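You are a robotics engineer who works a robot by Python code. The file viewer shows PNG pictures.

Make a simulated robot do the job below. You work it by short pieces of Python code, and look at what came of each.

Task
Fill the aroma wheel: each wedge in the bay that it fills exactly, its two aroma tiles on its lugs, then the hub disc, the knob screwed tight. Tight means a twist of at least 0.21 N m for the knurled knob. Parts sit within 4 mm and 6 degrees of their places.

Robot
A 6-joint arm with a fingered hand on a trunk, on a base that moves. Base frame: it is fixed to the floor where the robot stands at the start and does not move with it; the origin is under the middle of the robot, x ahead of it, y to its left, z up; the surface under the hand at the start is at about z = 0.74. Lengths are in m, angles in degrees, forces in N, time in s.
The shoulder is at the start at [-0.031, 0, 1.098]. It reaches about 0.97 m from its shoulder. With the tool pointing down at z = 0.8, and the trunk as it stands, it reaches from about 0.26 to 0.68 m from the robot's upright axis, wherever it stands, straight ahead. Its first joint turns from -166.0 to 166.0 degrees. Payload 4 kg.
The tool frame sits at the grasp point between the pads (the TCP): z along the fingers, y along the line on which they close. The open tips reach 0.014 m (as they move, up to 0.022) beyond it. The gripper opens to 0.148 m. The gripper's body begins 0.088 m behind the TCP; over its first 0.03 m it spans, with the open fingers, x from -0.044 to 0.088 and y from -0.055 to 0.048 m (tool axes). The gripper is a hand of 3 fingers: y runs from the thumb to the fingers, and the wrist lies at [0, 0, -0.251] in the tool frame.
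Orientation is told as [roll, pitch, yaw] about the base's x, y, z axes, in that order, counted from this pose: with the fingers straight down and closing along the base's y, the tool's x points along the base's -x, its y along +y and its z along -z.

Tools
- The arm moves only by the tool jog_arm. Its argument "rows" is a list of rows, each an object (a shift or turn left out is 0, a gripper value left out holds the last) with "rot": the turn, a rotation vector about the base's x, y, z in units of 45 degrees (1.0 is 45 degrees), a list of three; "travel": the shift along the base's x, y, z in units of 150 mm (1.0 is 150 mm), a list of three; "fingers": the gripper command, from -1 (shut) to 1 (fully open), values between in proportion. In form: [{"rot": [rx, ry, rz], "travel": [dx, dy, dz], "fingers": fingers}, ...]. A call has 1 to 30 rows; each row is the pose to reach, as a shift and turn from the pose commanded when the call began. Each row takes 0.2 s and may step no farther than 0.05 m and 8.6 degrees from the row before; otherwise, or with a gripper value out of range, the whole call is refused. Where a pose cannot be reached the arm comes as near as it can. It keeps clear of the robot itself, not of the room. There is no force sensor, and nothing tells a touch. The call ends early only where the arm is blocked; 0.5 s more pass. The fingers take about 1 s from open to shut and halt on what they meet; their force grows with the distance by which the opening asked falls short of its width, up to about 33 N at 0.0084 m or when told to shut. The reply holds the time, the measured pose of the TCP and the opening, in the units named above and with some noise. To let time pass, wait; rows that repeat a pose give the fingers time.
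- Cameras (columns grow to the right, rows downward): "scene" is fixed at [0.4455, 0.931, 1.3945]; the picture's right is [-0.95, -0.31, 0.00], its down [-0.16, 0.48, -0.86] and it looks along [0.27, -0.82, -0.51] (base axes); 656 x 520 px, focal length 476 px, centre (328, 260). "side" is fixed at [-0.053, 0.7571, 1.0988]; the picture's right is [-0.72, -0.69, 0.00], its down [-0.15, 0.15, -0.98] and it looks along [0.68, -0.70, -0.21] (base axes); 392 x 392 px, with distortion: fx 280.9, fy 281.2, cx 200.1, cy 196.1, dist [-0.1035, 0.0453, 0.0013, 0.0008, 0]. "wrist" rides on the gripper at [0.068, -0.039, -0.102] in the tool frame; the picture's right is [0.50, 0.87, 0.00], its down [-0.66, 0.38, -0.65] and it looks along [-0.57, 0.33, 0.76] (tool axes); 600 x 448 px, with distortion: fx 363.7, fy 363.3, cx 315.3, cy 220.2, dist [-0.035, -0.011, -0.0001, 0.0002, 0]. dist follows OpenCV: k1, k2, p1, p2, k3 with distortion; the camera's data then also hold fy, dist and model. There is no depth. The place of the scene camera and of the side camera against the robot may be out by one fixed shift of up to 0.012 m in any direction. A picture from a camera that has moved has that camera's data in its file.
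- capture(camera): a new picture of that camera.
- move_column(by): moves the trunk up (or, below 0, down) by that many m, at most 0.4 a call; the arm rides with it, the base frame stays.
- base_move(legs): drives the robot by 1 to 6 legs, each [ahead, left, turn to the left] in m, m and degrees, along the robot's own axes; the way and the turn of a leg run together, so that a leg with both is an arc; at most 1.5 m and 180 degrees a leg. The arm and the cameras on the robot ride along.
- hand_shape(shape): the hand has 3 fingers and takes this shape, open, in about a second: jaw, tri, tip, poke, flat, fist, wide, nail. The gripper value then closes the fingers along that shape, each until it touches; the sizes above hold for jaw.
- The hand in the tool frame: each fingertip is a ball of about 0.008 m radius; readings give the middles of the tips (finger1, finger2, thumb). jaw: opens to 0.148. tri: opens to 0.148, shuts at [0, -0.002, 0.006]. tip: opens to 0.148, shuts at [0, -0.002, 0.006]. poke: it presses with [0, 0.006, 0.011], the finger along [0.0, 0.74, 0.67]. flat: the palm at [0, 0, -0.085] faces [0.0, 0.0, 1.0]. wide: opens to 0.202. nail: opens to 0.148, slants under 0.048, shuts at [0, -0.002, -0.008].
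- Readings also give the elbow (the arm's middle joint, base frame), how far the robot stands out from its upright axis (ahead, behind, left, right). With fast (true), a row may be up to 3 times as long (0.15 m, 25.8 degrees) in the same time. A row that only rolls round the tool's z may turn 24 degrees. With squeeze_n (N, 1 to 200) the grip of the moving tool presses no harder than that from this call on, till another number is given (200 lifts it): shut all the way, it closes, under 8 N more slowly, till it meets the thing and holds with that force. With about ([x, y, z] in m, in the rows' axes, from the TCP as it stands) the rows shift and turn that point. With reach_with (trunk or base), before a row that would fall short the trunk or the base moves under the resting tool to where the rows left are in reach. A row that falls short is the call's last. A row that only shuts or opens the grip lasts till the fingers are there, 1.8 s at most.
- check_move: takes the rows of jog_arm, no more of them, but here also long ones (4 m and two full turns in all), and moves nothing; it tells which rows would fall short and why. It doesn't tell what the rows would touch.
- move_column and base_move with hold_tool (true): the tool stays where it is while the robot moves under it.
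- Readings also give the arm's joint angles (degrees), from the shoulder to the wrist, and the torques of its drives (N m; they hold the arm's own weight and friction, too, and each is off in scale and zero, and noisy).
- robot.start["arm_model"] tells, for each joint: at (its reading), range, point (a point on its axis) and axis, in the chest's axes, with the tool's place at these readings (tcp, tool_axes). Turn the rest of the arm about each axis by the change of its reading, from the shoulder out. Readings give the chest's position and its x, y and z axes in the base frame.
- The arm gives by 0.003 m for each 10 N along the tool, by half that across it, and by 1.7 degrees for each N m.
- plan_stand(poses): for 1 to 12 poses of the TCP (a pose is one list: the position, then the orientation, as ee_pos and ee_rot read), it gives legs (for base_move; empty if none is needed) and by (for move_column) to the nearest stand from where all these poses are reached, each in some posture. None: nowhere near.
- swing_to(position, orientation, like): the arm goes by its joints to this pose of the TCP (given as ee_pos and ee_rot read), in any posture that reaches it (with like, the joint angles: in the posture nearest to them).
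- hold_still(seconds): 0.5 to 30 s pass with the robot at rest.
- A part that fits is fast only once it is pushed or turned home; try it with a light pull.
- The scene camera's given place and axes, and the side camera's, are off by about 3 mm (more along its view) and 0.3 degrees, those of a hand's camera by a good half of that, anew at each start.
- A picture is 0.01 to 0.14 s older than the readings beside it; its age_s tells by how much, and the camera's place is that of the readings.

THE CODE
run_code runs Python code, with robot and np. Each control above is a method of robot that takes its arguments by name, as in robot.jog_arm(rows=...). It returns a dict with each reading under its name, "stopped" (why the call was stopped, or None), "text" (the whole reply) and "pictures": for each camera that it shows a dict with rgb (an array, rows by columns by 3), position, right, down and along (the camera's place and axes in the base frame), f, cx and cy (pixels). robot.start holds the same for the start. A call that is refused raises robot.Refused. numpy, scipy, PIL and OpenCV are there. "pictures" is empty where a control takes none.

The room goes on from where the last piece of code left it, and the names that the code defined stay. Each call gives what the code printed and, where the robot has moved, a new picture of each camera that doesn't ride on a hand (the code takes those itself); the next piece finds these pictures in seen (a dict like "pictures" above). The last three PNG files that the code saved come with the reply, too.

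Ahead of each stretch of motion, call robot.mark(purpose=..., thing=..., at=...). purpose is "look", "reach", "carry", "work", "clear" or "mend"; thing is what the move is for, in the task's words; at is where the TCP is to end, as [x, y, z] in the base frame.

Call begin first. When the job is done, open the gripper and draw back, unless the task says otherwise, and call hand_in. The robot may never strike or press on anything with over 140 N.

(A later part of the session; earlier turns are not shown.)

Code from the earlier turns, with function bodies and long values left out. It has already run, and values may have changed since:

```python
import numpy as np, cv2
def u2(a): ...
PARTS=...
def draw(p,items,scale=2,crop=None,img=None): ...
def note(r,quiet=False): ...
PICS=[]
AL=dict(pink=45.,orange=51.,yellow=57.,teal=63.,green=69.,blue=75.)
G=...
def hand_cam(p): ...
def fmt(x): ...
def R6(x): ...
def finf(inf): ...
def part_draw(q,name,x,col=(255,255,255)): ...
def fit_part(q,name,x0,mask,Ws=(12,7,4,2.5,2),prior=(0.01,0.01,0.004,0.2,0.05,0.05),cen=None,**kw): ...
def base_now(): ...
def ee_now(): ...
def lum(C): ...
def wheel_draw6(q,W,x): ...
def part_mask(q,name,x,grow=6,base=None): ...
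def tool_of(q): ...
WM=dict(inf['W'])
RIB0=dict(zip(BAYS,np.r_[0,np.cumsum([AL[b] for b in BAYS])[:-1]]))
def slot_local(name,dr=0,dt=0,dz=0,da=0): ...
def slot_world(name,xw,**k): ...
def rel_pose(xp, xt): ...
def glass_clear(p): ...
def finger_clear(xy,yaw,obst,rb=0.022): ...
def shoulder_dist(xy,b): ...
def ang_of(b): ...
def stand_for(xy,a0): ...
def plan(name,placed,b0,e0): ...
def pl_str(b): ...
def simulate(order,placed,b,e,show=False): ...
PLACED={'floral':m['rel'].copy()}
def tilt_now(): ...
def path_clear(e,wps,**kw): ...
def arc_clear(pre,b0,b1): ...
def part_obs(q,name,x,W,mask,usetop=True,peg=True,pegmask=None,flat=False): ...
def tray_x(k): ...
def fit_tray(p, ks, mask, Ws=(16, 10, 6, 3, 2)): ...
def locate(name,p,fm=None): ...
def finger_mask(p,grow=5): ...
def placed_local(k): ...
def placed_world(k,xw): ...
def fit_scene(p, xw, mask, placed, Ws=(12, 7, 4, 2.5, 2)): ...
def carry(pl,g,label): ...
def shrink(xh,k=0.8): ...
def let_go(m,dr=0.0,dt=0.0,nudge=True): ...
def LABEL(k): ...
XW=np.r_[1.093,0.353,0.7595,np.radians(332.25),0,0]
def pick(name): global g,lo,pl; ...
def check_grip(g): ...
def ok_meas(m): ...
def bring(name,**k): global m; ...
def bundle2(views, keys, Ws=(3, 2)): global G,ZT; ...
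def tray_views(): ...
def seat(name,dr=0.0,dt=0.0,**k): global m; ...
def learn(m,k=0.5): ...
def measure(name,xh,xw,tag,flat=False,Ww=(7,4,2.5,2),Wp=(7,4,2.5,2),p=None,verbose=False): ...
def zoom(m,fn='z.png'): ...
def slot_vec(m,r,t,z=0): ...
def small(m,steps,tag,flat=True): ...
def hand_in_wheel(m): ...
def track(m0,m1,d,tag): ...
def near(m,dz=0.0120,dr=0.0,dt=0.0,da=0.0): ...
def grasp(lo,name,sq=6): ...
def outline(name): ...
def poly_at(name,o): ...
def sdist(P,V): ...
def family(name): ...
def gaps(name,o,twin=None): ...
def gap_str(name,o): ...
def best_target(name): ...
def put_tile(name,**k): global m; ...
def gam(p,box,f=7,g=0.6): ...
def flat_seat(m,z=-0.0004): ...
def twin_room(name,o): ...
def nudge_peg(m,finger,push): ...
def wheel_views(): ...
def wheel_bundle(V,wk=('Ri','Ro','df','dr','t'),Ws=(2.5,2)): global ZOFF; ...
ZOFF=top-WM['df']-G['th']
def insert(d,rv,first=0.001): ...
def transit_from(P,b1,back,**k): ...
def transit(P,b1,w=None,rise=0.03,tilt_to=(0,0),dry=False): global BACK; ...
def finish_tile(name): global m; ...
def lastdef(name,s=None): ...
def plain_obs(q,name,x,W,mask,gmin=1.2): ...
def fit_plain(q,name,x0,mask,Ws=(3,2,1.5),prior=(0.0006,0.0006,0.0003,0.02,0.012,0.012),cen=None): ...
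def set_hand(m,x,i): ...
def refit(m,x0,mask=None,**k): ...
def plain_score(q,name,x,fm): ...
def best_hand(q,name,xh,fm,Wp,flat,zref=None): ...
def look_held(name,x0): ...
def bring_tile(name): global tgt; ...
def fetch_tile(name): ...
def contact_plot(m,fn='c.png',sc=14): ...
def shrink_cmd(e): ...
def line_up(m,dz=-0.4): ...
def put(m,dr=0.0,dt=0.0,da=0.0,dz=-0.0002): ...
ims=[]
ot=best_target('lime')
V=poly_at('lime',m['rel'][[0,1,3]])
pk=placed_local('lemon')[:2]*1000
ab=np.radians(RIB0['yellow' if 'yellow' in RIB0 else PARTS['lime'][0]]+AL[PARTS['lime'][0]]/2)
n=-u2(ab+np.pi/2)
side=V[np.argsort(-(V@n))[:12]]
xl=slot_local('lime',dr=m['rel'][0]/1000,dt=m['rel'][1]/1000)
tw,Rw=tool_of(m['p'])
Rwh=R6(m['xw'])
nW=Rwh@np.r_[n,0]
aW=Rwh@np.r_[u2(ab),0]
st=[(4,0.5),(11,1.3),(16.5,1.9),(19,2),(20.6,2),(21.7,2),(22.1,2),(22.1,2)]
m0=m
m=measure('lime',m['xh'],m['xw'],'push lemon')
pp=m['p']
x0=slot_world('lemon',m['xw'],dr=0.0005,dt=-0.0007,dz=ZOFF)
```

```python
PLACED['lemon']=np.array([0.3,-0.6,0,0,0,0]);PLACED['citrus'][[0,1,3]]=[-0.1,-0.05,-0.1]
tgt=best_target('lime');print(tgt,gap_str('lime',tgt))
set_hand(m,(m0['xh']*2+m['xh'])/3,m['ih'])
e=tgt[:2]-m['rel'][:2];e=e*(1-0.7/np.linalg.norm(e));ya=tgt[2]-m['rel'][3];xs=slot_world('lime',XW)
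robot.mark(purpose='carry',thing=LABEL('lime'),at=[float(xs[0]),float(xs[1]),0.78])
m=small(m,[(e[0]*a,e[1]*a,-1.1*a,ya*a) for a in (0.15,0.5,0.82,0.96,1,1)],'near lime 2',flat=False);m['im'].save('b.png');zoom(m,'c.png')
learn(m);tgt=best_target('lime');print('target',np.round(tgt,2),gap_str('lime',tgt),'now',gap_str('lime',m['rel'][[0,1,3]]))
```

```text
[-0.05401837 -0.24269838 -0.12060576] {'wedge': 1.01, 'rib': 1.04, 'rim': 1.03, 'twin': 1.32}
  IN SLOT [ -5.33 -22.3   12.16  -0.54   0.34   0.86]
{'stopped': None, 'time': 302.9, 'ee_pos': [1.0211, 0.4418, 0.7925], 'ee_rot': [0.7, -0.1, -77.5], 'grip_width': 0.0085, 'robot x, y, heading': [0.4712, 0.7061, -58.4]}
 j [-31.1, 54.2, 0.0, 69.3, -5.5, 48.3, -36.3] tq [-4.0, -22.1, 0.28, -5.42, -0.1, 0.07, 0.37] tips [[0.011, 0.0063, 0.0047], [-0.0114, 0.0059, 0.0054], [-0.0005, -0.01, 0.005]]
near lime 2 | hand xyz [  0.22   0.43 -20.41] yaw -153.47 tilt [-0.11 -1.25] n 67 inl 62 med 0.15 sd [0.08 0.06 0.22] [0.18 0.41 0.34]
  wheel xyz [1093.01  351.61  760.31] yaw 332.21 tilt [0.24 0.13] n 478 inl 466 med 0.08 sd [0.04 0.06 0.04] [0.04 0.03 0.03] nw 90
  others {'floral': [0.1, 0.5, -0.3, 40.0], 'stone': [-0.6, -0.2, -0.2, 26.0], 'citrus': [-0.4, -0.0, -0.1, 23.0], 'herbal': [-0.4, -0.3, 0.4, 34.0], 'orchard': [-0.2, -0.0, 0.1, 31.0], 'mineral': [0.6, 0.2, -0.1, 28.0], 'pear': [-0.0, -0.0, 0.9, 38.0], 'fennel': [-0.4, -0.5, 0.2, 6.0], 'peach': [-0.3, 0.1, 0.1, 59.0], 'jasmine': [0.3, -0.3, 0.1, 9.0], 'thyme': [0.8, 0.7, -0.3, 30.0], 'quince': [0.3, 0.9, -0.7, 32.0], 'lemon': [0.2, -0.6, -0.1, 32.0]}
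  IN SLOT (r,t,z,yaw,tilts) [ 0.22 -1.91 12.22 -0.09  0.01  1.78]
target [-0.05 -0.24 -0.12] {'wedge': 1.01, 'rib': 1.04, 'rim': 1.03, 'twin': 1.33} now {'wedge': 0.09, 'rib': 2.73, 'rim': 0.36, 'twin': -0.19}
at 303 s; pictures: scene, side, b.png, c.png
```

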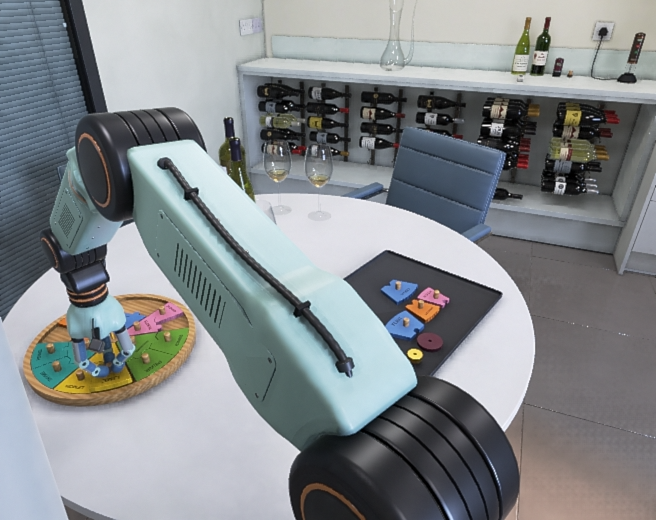

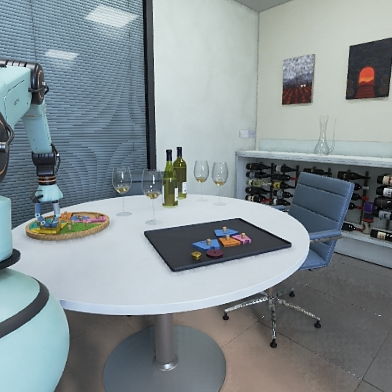

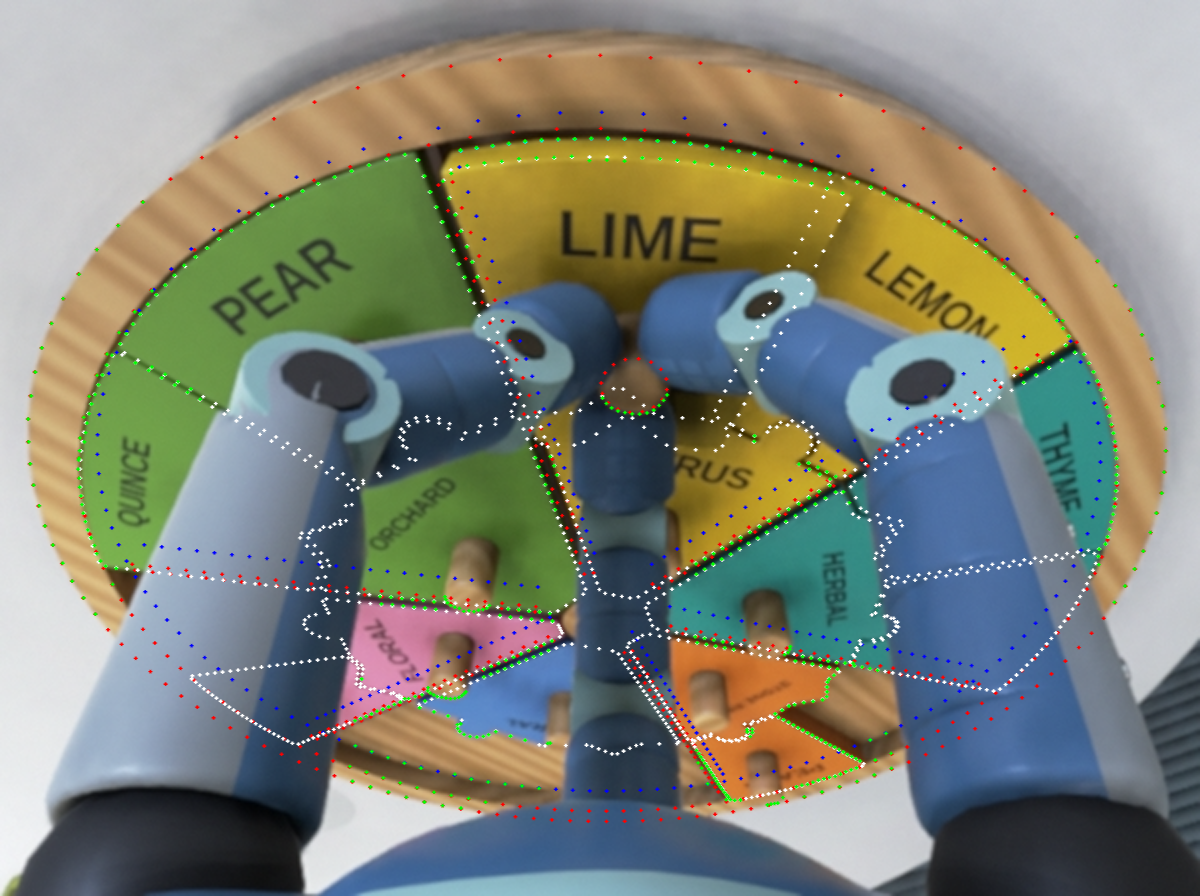

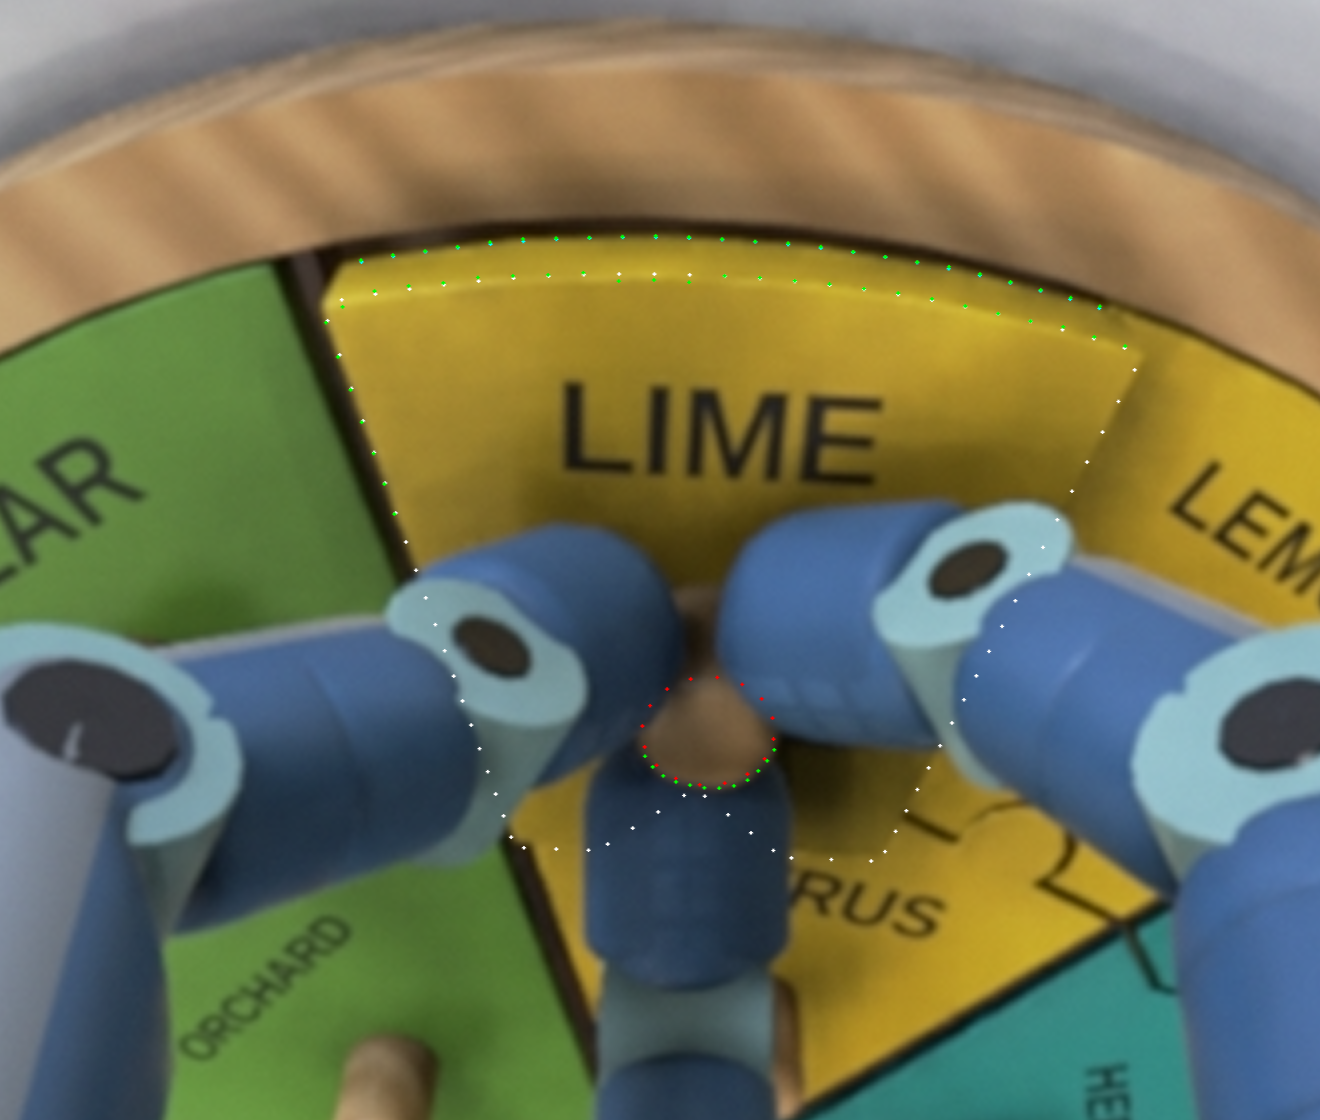

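```python
set_hand(m,(m0['xh']*3+m['xh'])/4,m['ih'])
e=(tgt[:2]-m['rel'][:2])*0.92;z=-0.2-m['rel'][2];print(e,z)
m=small(m,[(e[0]*0.6,e[1]*0.6,-0.2),(e[0],e[1],-0.5),(e[0],e[1],-1.0),(e[0],e[1],-2.6),(e[0],e[1],-5.0),(e[0],e[1],-8.4),(e[0],e[1],z)],'in lime');m['im'].save('a.png');rel=m['rel'];print(gap_str('lime',rel[[0,1,3]]))
assert ok_meas(m) and rel[2]<1.5 and np.linalg.norm(rel[4:])<1.8 and np.linalg.norm(rel[:2])<2.2,'not seated'
finish_tile('lime')
```

```text
IN SLOT [-0.03 -2.04 11.6   0.15  0.05  0.75]
[-0.01936389  1.65476919] -11.797671367617912
{'stopped': None, 'time': 304.6, 'ee_pos': [1.0189, 0.4388, 0.7804], 'ee_rot': [0.7, -0.1, -77.6], 'grip_width': 0.0085, 'robot x, y, heading': [0.4712, 0.7061, -58.4]}
 j [-30.8, 55.4, 0.0, 69.1, -5.6, 47.4, -36.4] tq [-3.65, -22.74, 0.48, -5.31, -0.13, -0.08, 0.33] tips [[0.011, 0.0063, 0.0047], [-0.0114, 0.0059, 0.0054], [-0.0005, -0.01, 0.005]]
in lime | hand xyz [  0.12   0.43 -20.63] yaw -153.51 tilt [-0.51 -0.04] n 52 inl 52 med 0.11 sd [0.07 0.05 0.14] [0.14 0.2  0.4 ]
  wheel xyz [1092.22  351.46  758.41] yaw 332.21 tilt [0.17 0.03] n 451 inl 440 med 0.08 sd [0.04 0.06 0.04] [0.04 0.03 0.02] nw 70
  others {'floral': [0.0, 0.5, -0.3, 42.0], 'stone': [-0.6, -0.3, -0.2, 27.0], 'citrus': [-0.4, -0.1, -0.1, 29.0], 'herbal': [-0.4, -0.3, 0.5, 33.0], 'orchard': [-0.3, 0.0, 0.1, 31.0], 'mineral': [0.7, 0.2, -0.1, 24.0], 'pear': [-0.0, -0.0, 0.9, 35.0], 'fennel': [0.7, -0.5, 0.2, 7.0], 'peach': [-0.4, 0.1, 0.0, 44.0], 'jasmine': [0.3, -0.2, 0.1, 10.0], 'thyme': [0.7, 0.7, -0.3, 31.0], 'quince': [0.2, 0.9, -0.5, 31.0], 'lemon': [0.3, -0.5, -0.1, 37.0]}
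  IN SLOT (r,t,z,yaw,tilts) [ 0.1   0.46  1.62 -0.12 -0.12  0.48]
{'wedge': 0.78, 'rib': 0.39, 'rim': 0.74, 'twin': 2.05}
Traceback (most recent call last):
  File "code98", line 4, in <module>
    assert ok_meas(m) and rel[2]<1.5 and np.linalg.norm(rel[4:])<1.8 and np.linalg.norm(rel[:2])<2.2,'not seated'
           ^^^^^^^^^^^^^^^^^^^^^^^^^^^^^^^^^^^^^^^^^^^^^^^^^^^^^^^^^^^^^^^^^^^^^^^^^^^^^^^^^^^^^^^^^
AssertionError: not seated
at 305 s; pictures: scene, side, a.png
```

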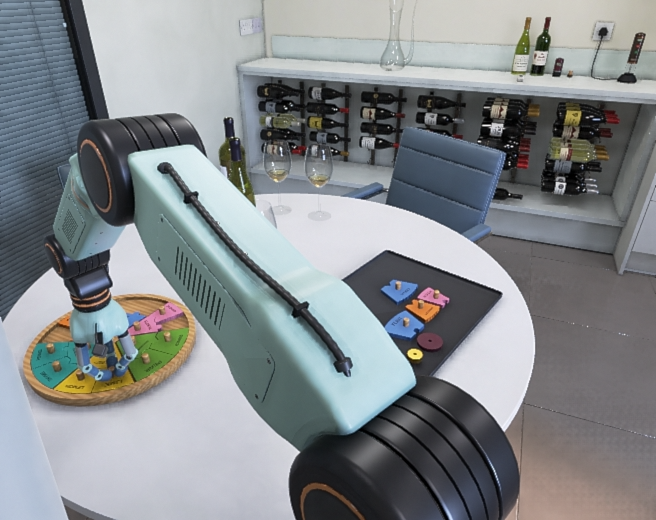

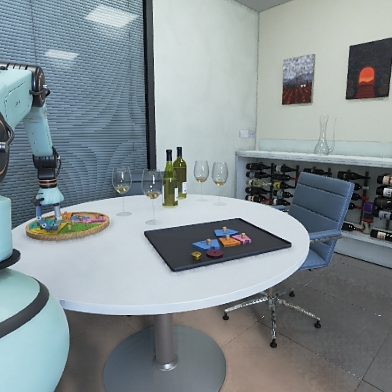

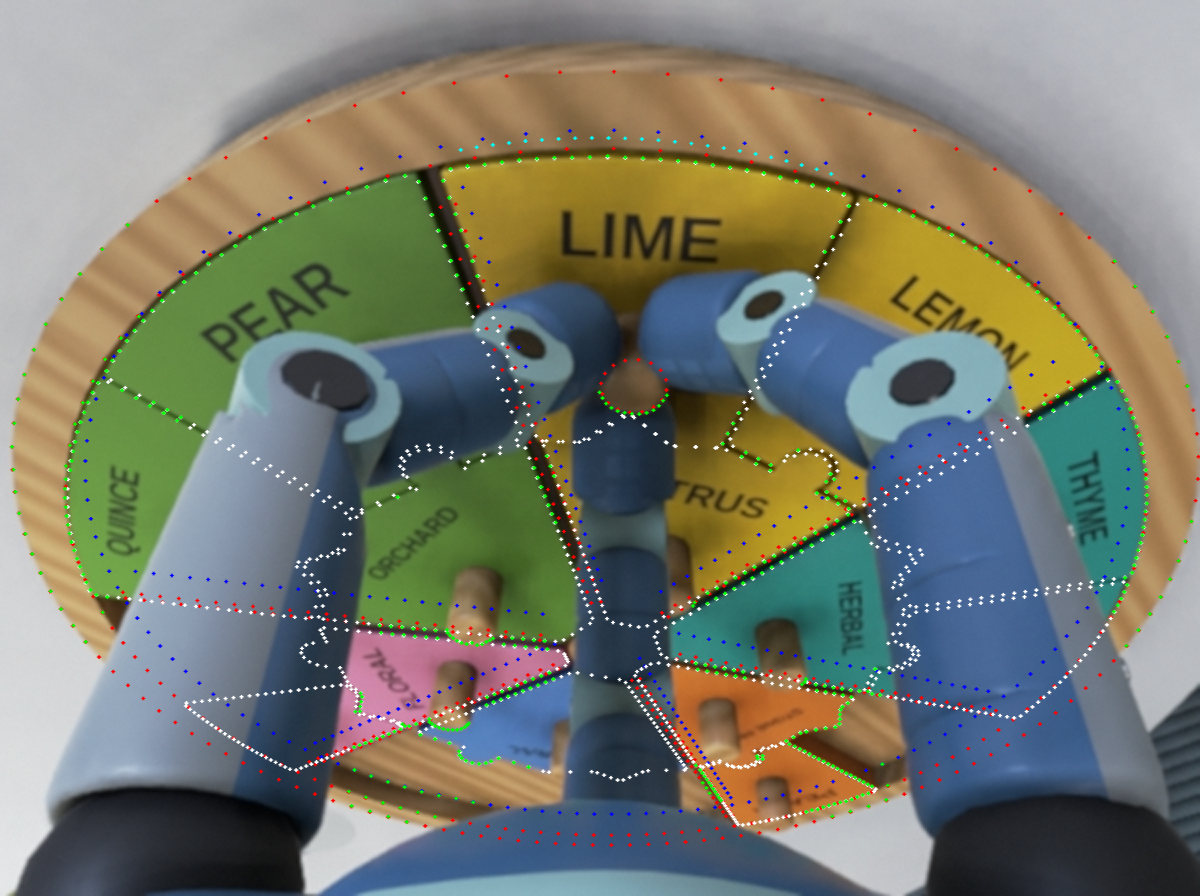

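```python
s=lastdef('transit',open('mot.py').read()).replace('rise=0.03','rise=0.05').replace("assert abs(j)<168,j","assert abs(j)<168,j;rise=min(rise,max(d[2],0.0))")
exec(s);open('mot.py','a').write('\n'+s)
tgt=np.array([0.05,0.1,-0.12]);finish_tile('lime')
for k in ['acacia','apricot','chalk','flint']: print(pl_str(plan(k,PLACED,base_now(),ee_now())))
```

```text
let go [ 0.31  0.19 -1.42] [0. 0. 0.]
{'stopped': None, 'time': 306.1, 'ee_pos': [1.0181, 0.4392, 0.7794], 'ee_rot': [0.8, -0.1, -77.7], 'grip_width': 0.0296, 'robot x, y, heading': [0.4712, 0.7061, -58.4]}
 j [-30.8, 55.4, 0.0, 69.2, -5.6, 47.2, -36.4] tq [-3.82, -22.61, 0.51, -5.48, -0.13, 0.02, 0.27] tips [[0.0196, 0.0111, 0.0073], [-0.019, 0.0108, 0.006], [-0.0008, -0.0219, 0.0054]]
released lime | hand xyz [ -0.04   0.56 -19.96] yaw -153.33 tilt [-0.87  0.29] n 56 inl 56 med 0.08 sd [0.09 0.06 0.12] [0.08 0.2  0.18]
  wheel xyz [1093.07  352.86  760.31] yaw 332.20 tilt [0.2  0.12] n 514 inl 502 med 0.10 sd [0.04 0.05 0.04] [0.04 0.03 0.02] nw 63
  others {'floral': [0.0, 0.5, -0.4, 51.0], 'stone': [-0.7, -0.3, -0.1, 28.0], 'citrus': [-0.5, -0.1, -0.0, 37.0], 'herbal': [-0.3, -0.3, 0.4, 42.0], 'orchard': [-0.3, 0.1, 0.2, 53.0], 'mineral': [0.7, 0.2, -0.1, 26.0], 'pear': [0.0, 0.1, 1.0, 48.0], 'fennel': [-0.4, -0.4, 0.2, 6.0], 'peach': [-0.4, 0.1, 0.0, 40.0], 'jasmine': [0.4, -0.1, 0.2, 19.0], 'thyme': [0.7, 0.6, -0.3, 34.0], 'quince': [0.5, 0.7, -0.9, 25.0], 'lemon': [0.2, -0.7, -0.1, 42.0]}
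  IN SLOT (r,t,z,yaw,tilts) [ 0.76  0.34 -0.06  0.07  0.02  0.02]
SEATED lime [ 0.72  0.33 -0.1   0.08  0.    0.  ] n 56 inl 56 med 0.08 sd [0.04 0.04 0.02] [0.07 0.02 0.02] {'wedge': 1.59, 'rib': 0.66, 'rim': 0.25, 'twin': 2.12}
acacia   T 132 W 111 yaw -24->-139 j7 -140->0 turns 43 93 fingers 14.1 glass 87
apricot  T 126 W 102 yaw -63->149 j7 -105->80 turns 11 124 fingers 14.2 glass 189
chalk    T 138 W 93 yaw -60->95 j7 -91->117 turns 1 159 fingers 28.6 glass 80
flint    T 122 W 94 yaw -78->-140 j7 -92->-13 turns 0 34 fingers 26.1 glass 34
at 306 s; pictures: scene, side, a.png
```

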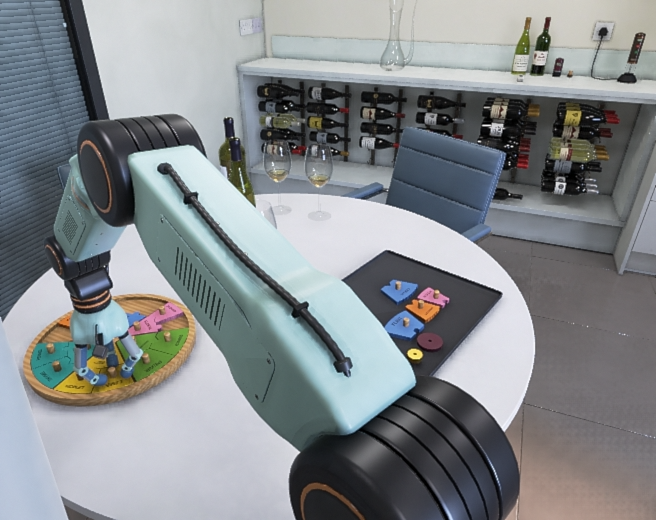

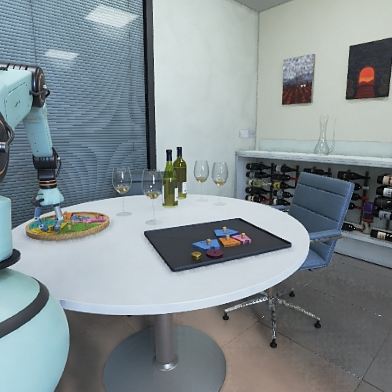

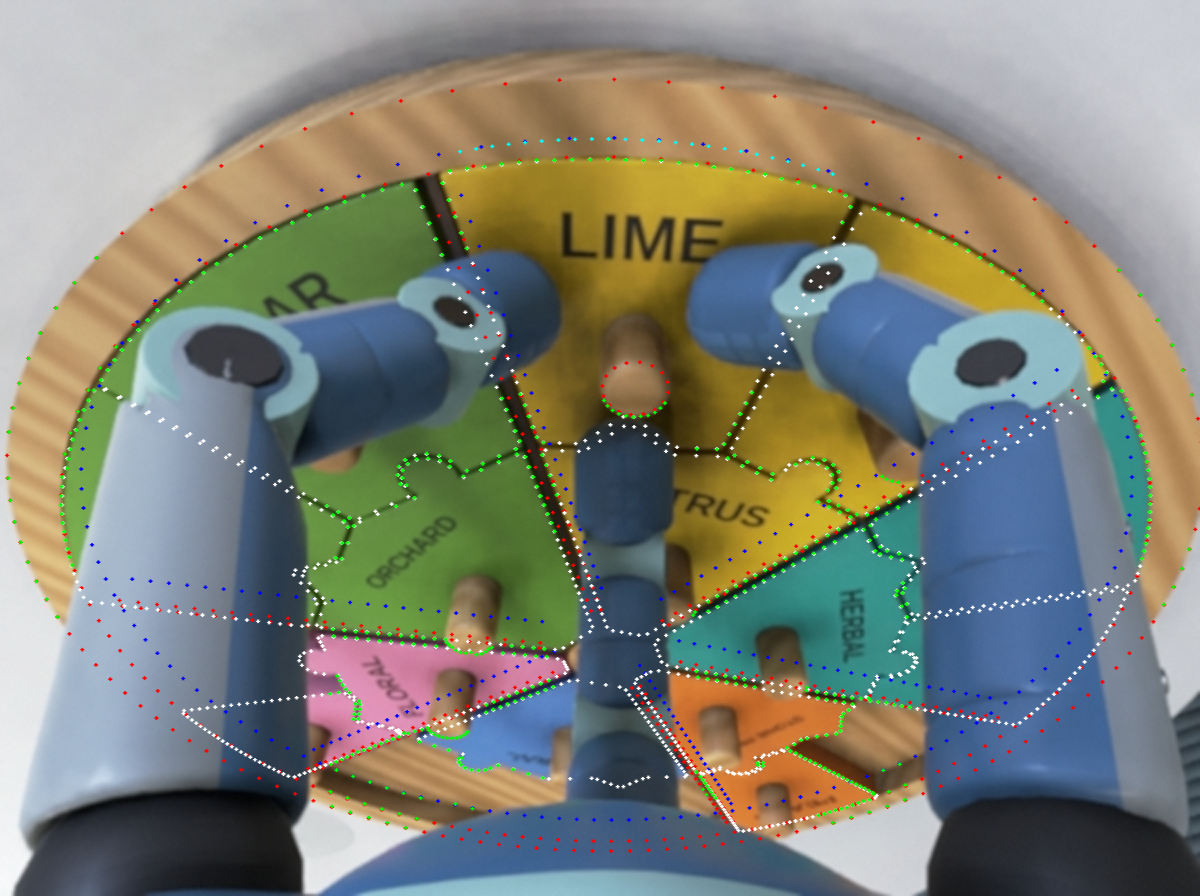

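```python
fetch_tile('acacia')
```

```text
acacia   T 132 W 111 yaw -24->-139 j7 -140->0 turns 43 93 fingers 14.1 glass 87
transit d [-0.544 -0.375  0.051] turn 43 j7 -139 bow 0.00 glass 0.119 arc [0.303 0.77 ]
base [0.3569, 0.6176, -47.2] for [  0.357   0.618 -47.5  ] [] None
{'stopped': None, 'time': 312.1, 'ee_pos': [0.484, -0.0086, 0.8306], 'ee_rot': [0.2, 0.0, -23.9], 'grip_width': 0.0297, 'robot x, y, heading': [0.3569, 0.6176, -47.2]}
 j [30.1, 55.9, 0.0, 58.2, 5.4, 58.5, -145.9] tq [0.48, -23.65, 0.33, -5.49, -0.18, -0.14, 0.35] tips [[0.0196, 0.0111, 0.0073], [-0.019, 0.0108, 0.006], [-0.0008, -0.0219, 0.0054]]
camera off [-1.1  1.  -0.3  0.1 -1.4  1.9] med 0.05 n 157
found acacia xyz [481.02 -12.48 751.42] yaw -21.62 tilt [0.   0.02] n 77 inl 74 med 0.07 sd [0.09 0.03 0.17] [0.09 0.06 0.06] | off [ 0.  -0.   0.1] | move [ -2.8  -3.3 -59.7]
{'stopped': None, 'time': 314.9, 'ee_pos': [0.4821, -0.012, 0.7717], 'ee_rot': [0.2, -0.1, -23.9], 'grip_width': 0.0102, 'robot x, y, heading': [0.3566, 0.6173, -47.2]}
 j [30.0, 62.3, 0.0, 55.4, 5.6, 54.9, -146.3] tq [0.24, -23.73, 0.28, -5.8, -0.16, -0.04, 0.33] tips [[0.0102, 0.0066, 0.0047], [-0.0105, 0.0055, 0.0055], [0.001, -0.0121, 0.0053]]
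held xyz [  0.21  -1.43 -20.92] yaw 1.87 tilt [0.2 0.1] n 57 inl 49 med 0.18 sd [0.12 0.08 0.2 ] [0.18 0.22 0.18]
target [-0.07  0.11 -0.04] {'wedge': 0.81, 'rib': 0.89, 'rim': 1.02, 'twin': 0.73}
transit d [0.439 0.322 0.063] turn -93 j7 -7 bow 0.00 glass 0.062 arc [0.086 0.77 ]
base [0.6076, 0.7694, -68.7] for [  0.601   0.769 -69.   ] [] None
{'stopped': None, 'time': 321.7, 'ee_pos': [1.0172, 0.2788, 0.8347], 'ee_rot': [-0.1, 0.1, -138.2], 'grip_width': 0.0114, 'robot x, y, heading': [0.6076, 0.7694, -68.7]}
 j [-17.9, 55.9, 0.0, 55.8, -3.0, 59.9, -1.3] tq [-2.85, -23.52, 0.17, -6.0, -0.07, -0.04, 0.3] tips [[0.0103, 0.0061, 0.0049], [-0.0102, 0.0054, 0.0051], [0.0006, -0.0107, 0.0053]]
hover acacia | hand xyz [  0.61  -1.   -20.25] yaw 2.01 tilt [-0.06  0.42] n 49 inl 42 med 0.22 sd [0.13 0.08 0.22] [0.19 0.26 0.18]
  wheel xyz [1092.44  352.4   759.83] yaw 331.97 tilt [0.13 0.39] n 242 inl 233 med 0.13 sd [0.16 0.15 0.26] [0.09 0.12 0.1 ] nw 40
  others {'floral': [0.1, -0.2, -0.2, 59.0], 'orchard': [0.4, -0.3, 0.2, 17.0], 'mineral': [0.1, 0.1, -0.1, 38.0], 'jasmine': [0.4, -0.3, 0.2, 26.0], 'quince': [0.9, 0.4, 0.1, 62.0]}
  IN SLOT (r,t,z,yaw,tilts) [-7.15  0.64 54.02  0.56  0.25  0.61]
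near [ -5.6  -4.3 -42. ] [-0.17  0.56 -0.59]
{'stopped': None, 'time': 323.1, 'ee_pos': [1.0121, 0.2738, 0.7935], 'ee_rot': [-0.3, -0.4, -138.8], 'grip_width': 0.0114, 'robot x, y, heading': [0.6078, 0.7695, -68.7]}
 j [-17.3, 60.0, 0.0, 54.8, -3.6, 57.1, -1.0] tq [-2.52, -23.13, 0.18, -6.16, -0.06, 0.0, 0.27] tips [[0.0103, 0.0061, 0.0049], [-0.0102, 0.0054, 0.0051], [0.0006, -0.0107, 0.0053]]
near acacia | hand xyz [  0.51  -1.35 -19.59] yaw 2.36 tilt [ 0.2  -1.34] n 52 inl 46 med 0.24 sd [0.18 0.1  0.27] [0.33 0.38 0.2 ]
  wheel xyz [1092.63  352.02  758.78] yaw 331.96 tilt [0.15 0.28] n 211 inl 196 med 0.12 sd [0.13 0.14 0.18] [0.08 0.07 0.07] nw 29
  others {'floral': [0.1, -0.0, -0.2, 54.0], 'orchard': [0.4, -0.3, 0.2, 17.0], 'mineral': [0.2, 0.1, -0.0, 27.0], 'jasmine': [0.4, -0.2, 0.2, 35.0], 'quince': [0.8, 0.5, 0.2, 49.0]}
  IN SLOT (r,t,z,yaw,tilts) [ 0.09 -0.48 12.99  0.46  0.23 -1.68]
  track near cmd(rad,tan) [-0.05 -7.08] err [-0.22 -0.35  0.16]
target [0.   0.04 0.02] {'wedge': 0.91, 'rib': 0.85, 'rim': 0.97, 'twin': 0.78} now {'wedge': 0.21, 'rib': 0.19, 'rim': 0.65, 'twin': 1.13}
at 323 s; pictures: scene, side, a.png, b.png, c.png
```

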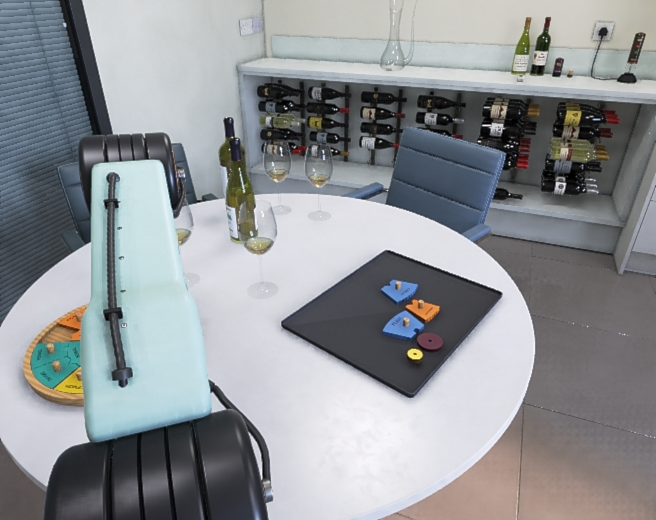

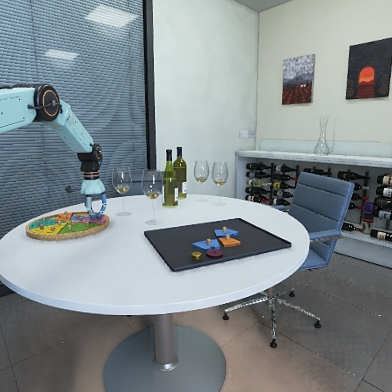

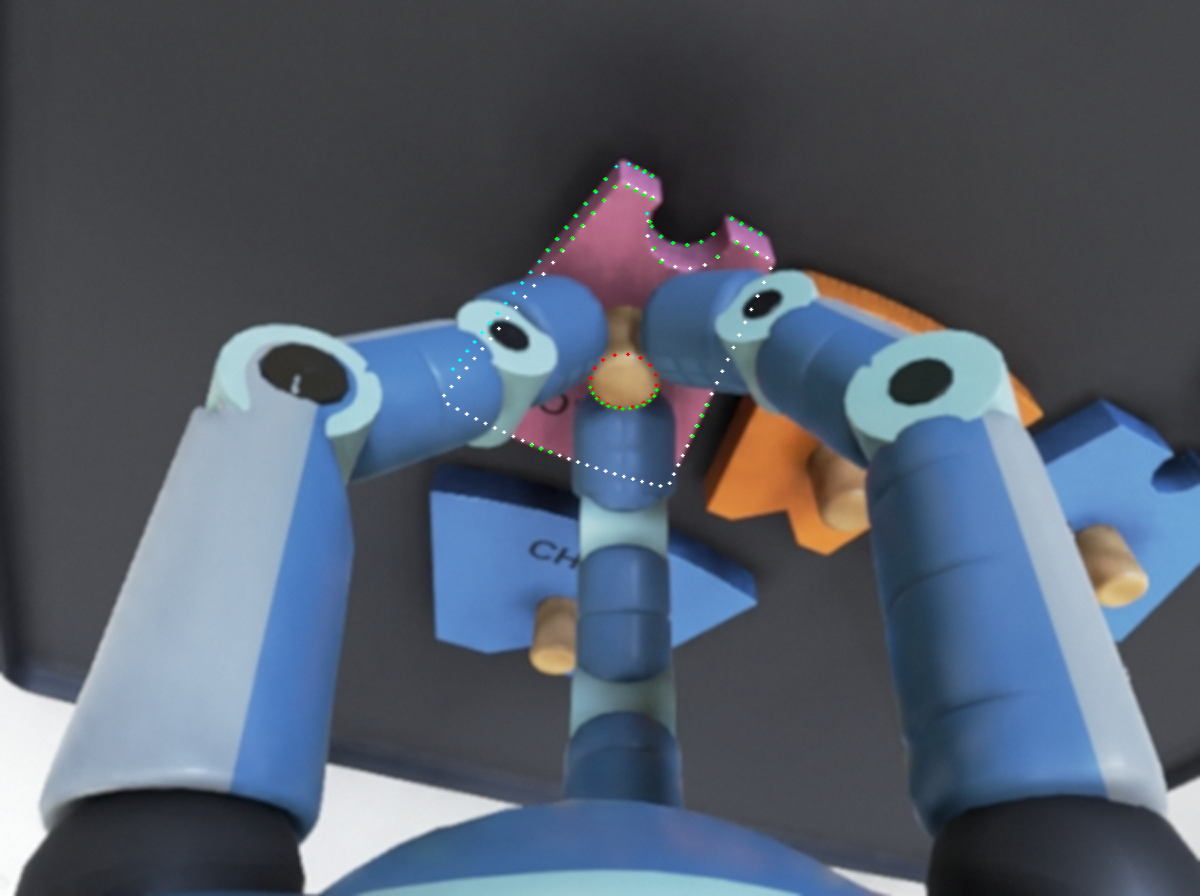

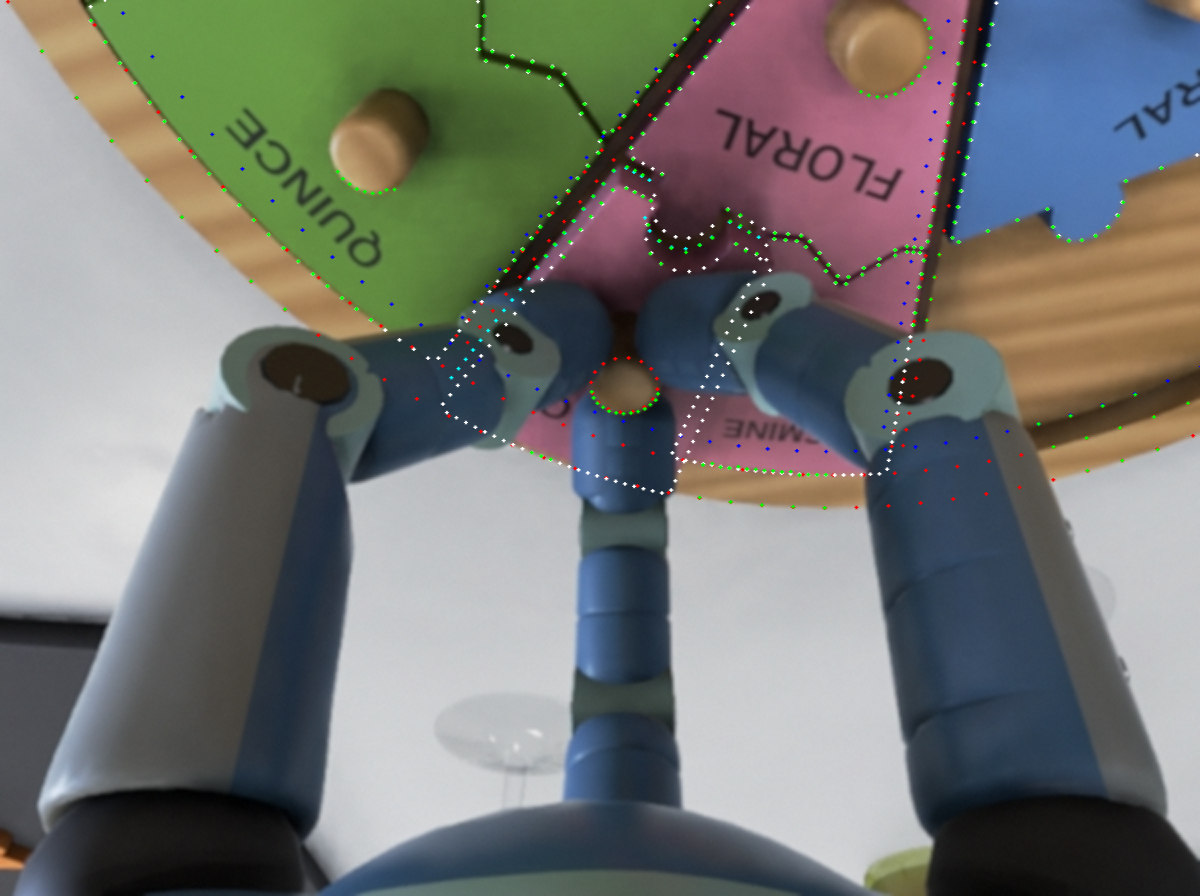

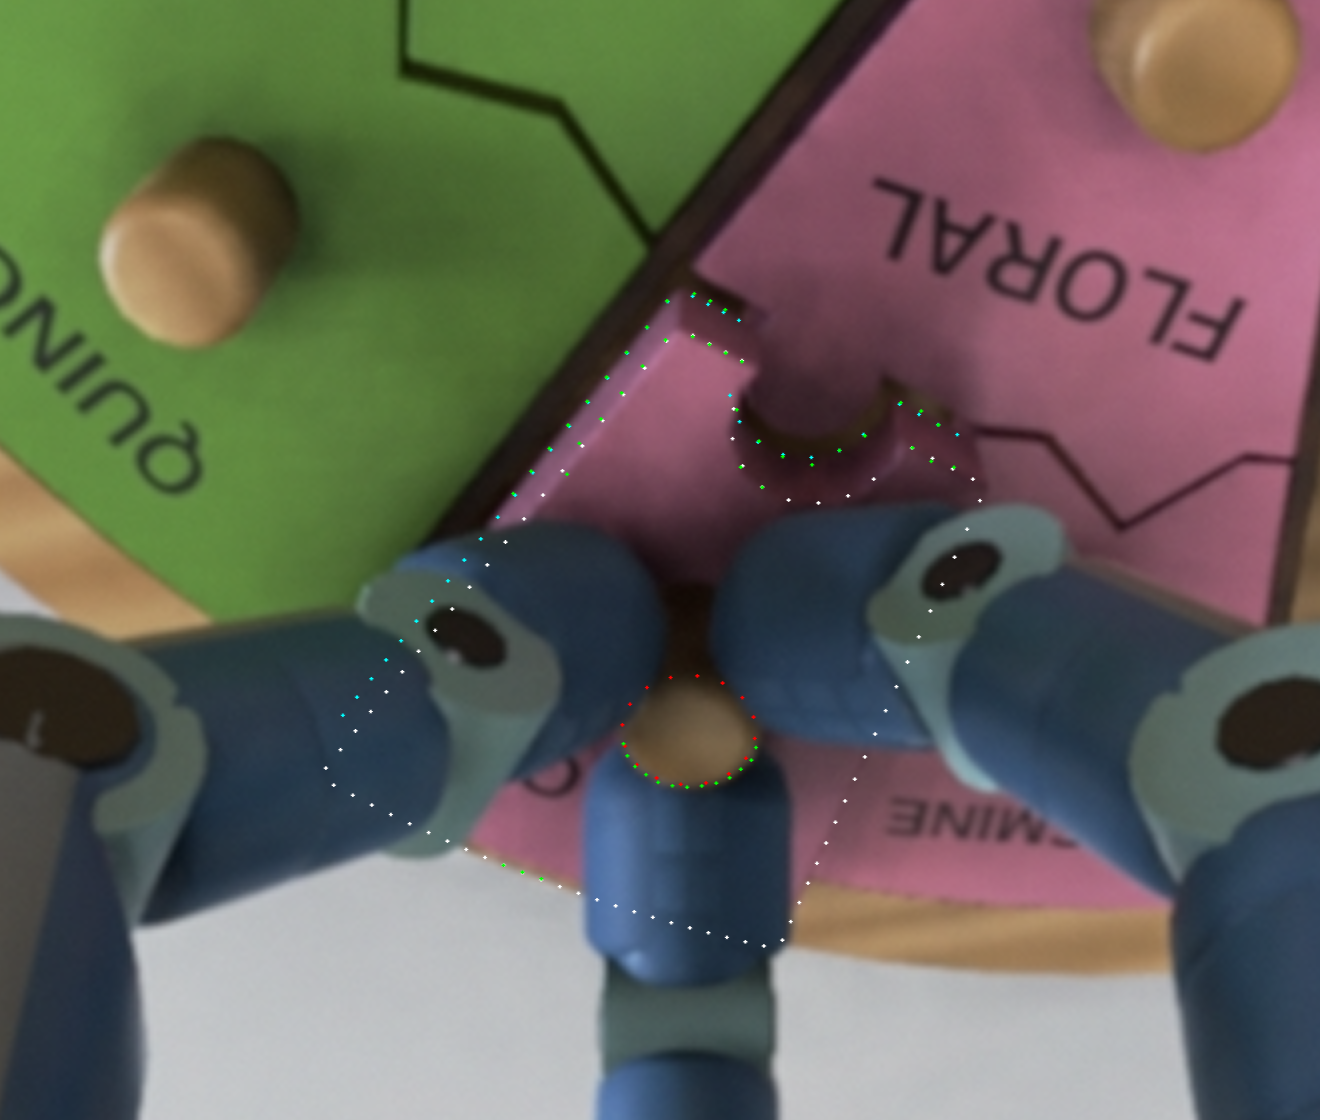

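```python
xhv=np.r_[np.array([0.61,-1.0,-20.25])/1000,np.radians([2.01,-0.06,0.42])]
q=hand_cam(m['p']);fm2=finger_mask(m['p']);fm2[215:,:]=255
x,i=fit_part(q,'acacia',xhv,fm2,Ws=(3,2.5,2),flat=False,prior=(0.0005,0.0005,0.0003,0.02,0.005,0.005),cen=xhv);print('masked',fmt(x),finf(i))
set_hand(m,xhv,i);set_hand(m,x,i);set_hand(m,(x+xhv)/2,i);print(gap_str('acacia',m['rel'][[0,1,3]]),PLACED['floral'],PLACED['jasmine']);zoom(m,'b.png');contact_plot(m)
```

```text
masked xyz [  0.55  -1.16 -20.22] yaw 2.68 tilt [-0.07  0.39] n 48 inl 39 med 0.22 sd [0.1  0.08 0.19] [0.26 0.24 0.26]
  IN SLOT [ 0.21 -0.13 12.34  0.1   0.03  0.09]
  IN SLOT [ 0.14 -0.28 12.37  0.77  0.02  0.06]
  IN SLOT [ 0.17 -0.2  12.35  0.44  0.03  0.08]
{'wedge': 0.46, 'rib': 0.48, 'rim': 0.62, 'twin': 0.89} [ 0.08935107  0.2297522   1.01572643 -0.26124796 -0.39335058  0.07114613] [ 0.31898055 -0.12035303 -0.09921406  0.12929107 -0.00288959  0.00083418]
at 323 s; pictures: b.png, c.png
```

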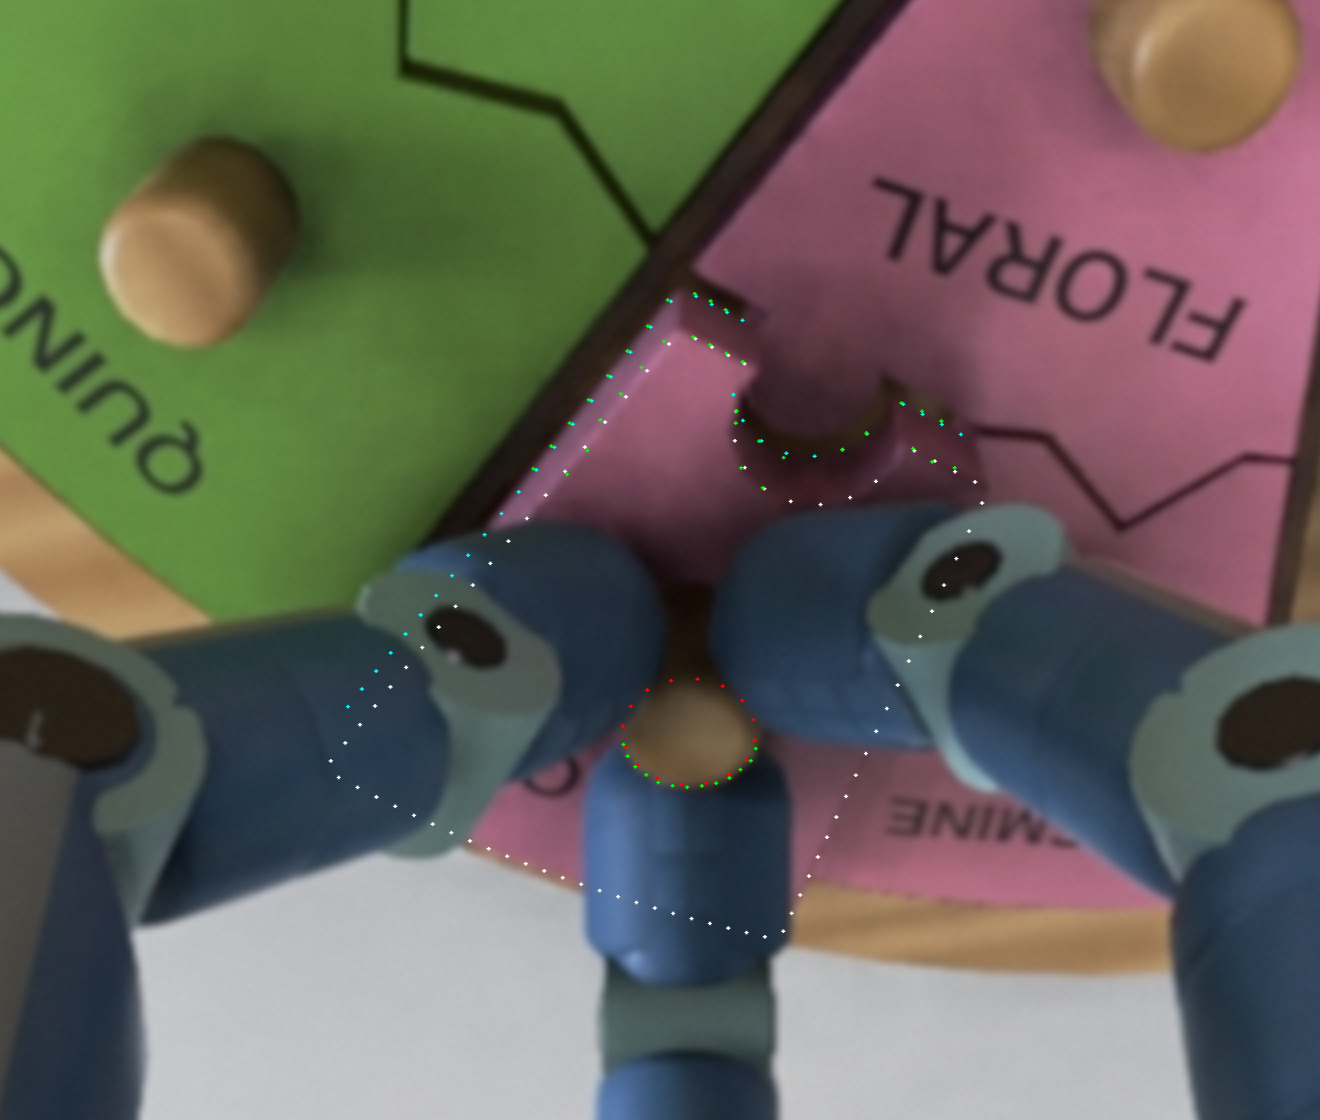

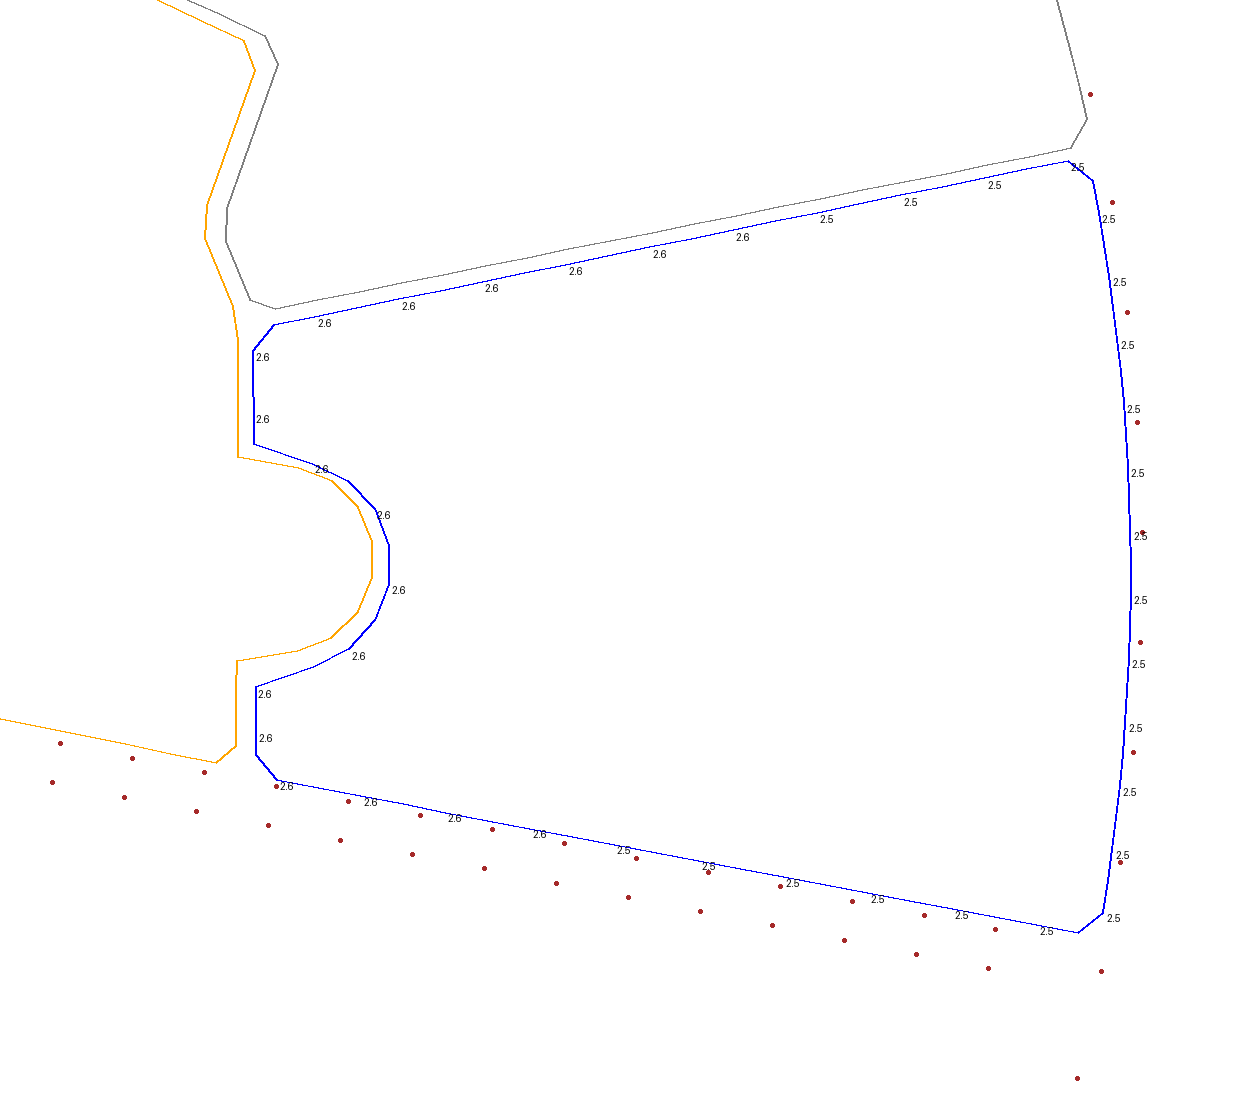

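```python
s=lastdef('put_tile',open('mot.py').read()).replace('rel[2]<1.5','rel[2]<2.2')
exec(s);open('mot.py','a').write('\n'+s)
tgt=np.array([0.08,0.15,0.0]);put_tile('acacia',dz=-0.0005)
```

```text
put [  0.14  -0.09 -12.86] [ 0.    0.   -0.35]
{'stopped': None, 'time': 325.0, 'ee_pos': [1.0124, 0.2754, 0.7806], 'ee_rot': [-0.3, -0.4, -139.2], 'grip_width': 0.0113, 'robot x, y, heading': [0.6078, 0.7695, -68.7]}
 j [-17.3, 61.3, 0.0, 54.2, -3.6, 56.3, -0.5] tq [-2.77, -23.78, 0.21, -5.57, -0.08, -0.04, 0.24] tips [[0.0103, 0.0061, 0.0049], [-0.0102, 0.0054, 0.0051], [0.0006, -0.0107, 0.0053]]
in acacia | hand xyz [  0.62  -1.22 -20.39] yaw 3.11 tilt [-0.83  0.4 ] n 34 inl 31 med 0.10 sd [0.19 0.11 0.28] [0.18 0.31 0.19]
  wheel xyz [1092.48  352.97  759.64] yaw 332.01 tilt [0.24 0.21] n 184 inl 176 med 0.10 sd [0.12 0.13 0.15] [0.07 0.06 0.06] nw 27
  others {'floral': [-0.7, -0.1, 0.1, 45.0], 'orchard': [0.3, -0.2, 0.2, 20.0], 'mineral': [0.3, 0.1, -0.1, 27.0], 'jasmine': [0.3, -0.2, 0.1, 26.0], 'quince': [0.8, 0.5, 0.1, 39.0]}
  IN SLOT (r,t,z,yaw,tilts) [-0.84 -0.14 -0.46  0.69 -0.83  0.05]
  track put cmd(rad,tan) [0.15 0.05] err [-0.07  0.95 -0.04]
gaps {'wedge': -0.08, 'rib': 0.24, 'rim': 1.55, 'twin': 0.47}
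let go [-0.47 -0.84  0.  ] [ 0.    0.   -0.48]
{'stopped': None, 'time': 326.2, 'ee_pos': [1.0123, 0.2753, 0.7807], 'ee_rot': [-0.3, -0.4, -139.2], 'grip_width': 0.0286, 'robot x, y, heading': [0.6078, 0.7695, -68.7]}
 j [-17.3, 61.3, 0.0, 54.2, -3.6, 56.3, -0.5] tq [-3.06, -23.58, 0.02, -6.05, -0.12, 0.0, 0.32] tips [[0.0192, 0.0114, 0.0051], [-0.0192, 0.0107, 0.0053], [0.0007, -0.0217, 0.0064]]
released acacia | hand xyz [  0.61  -1.16 -20.55] yaw 3.19 tilt [-0.05  0.52] n 44 inl 43 med 0.10 sd [0.18 0.1  0.26] [0.18 0.27 0.16]
  wheel xyz [1092.7   353.09  759.9 ] yaw 332.06 tilt [0.22 0.23] n 188 inl 179 med 0.12 sd [0.12 0.13 0.14] [0.08 0.06 0.06] nw 24
  others {'floral': [-0.7, -0.1, 0.0, 42.0], 'orchard': [0.3, -0.1, 0.2, 20.0], 'mineral': [0.4, 0.1, -0.1, 27.0], 'jasmine': [0.3, -0.1, 0.2, 37.0], 'quince': [0.8, 0.5, 0.1, 38.0]}
  IN SLOT (r,t,z,yaw,tilts) [-0.53 -0.14 -0.82  0.72 -0.04  0.17]
SEATED acacia [-1.08 -0.37 -0.11  0.25  0.    0.01] n 44 inl 36 med 0.14 sd [0.05 0.05 0.02] [0.14 0.02 0.02] {'wedge': 0.08, 'rib': 0.14, 'rim': 1.89, 'twin': 0.96}
at 326 s; pictures: scene, side, a.png
```

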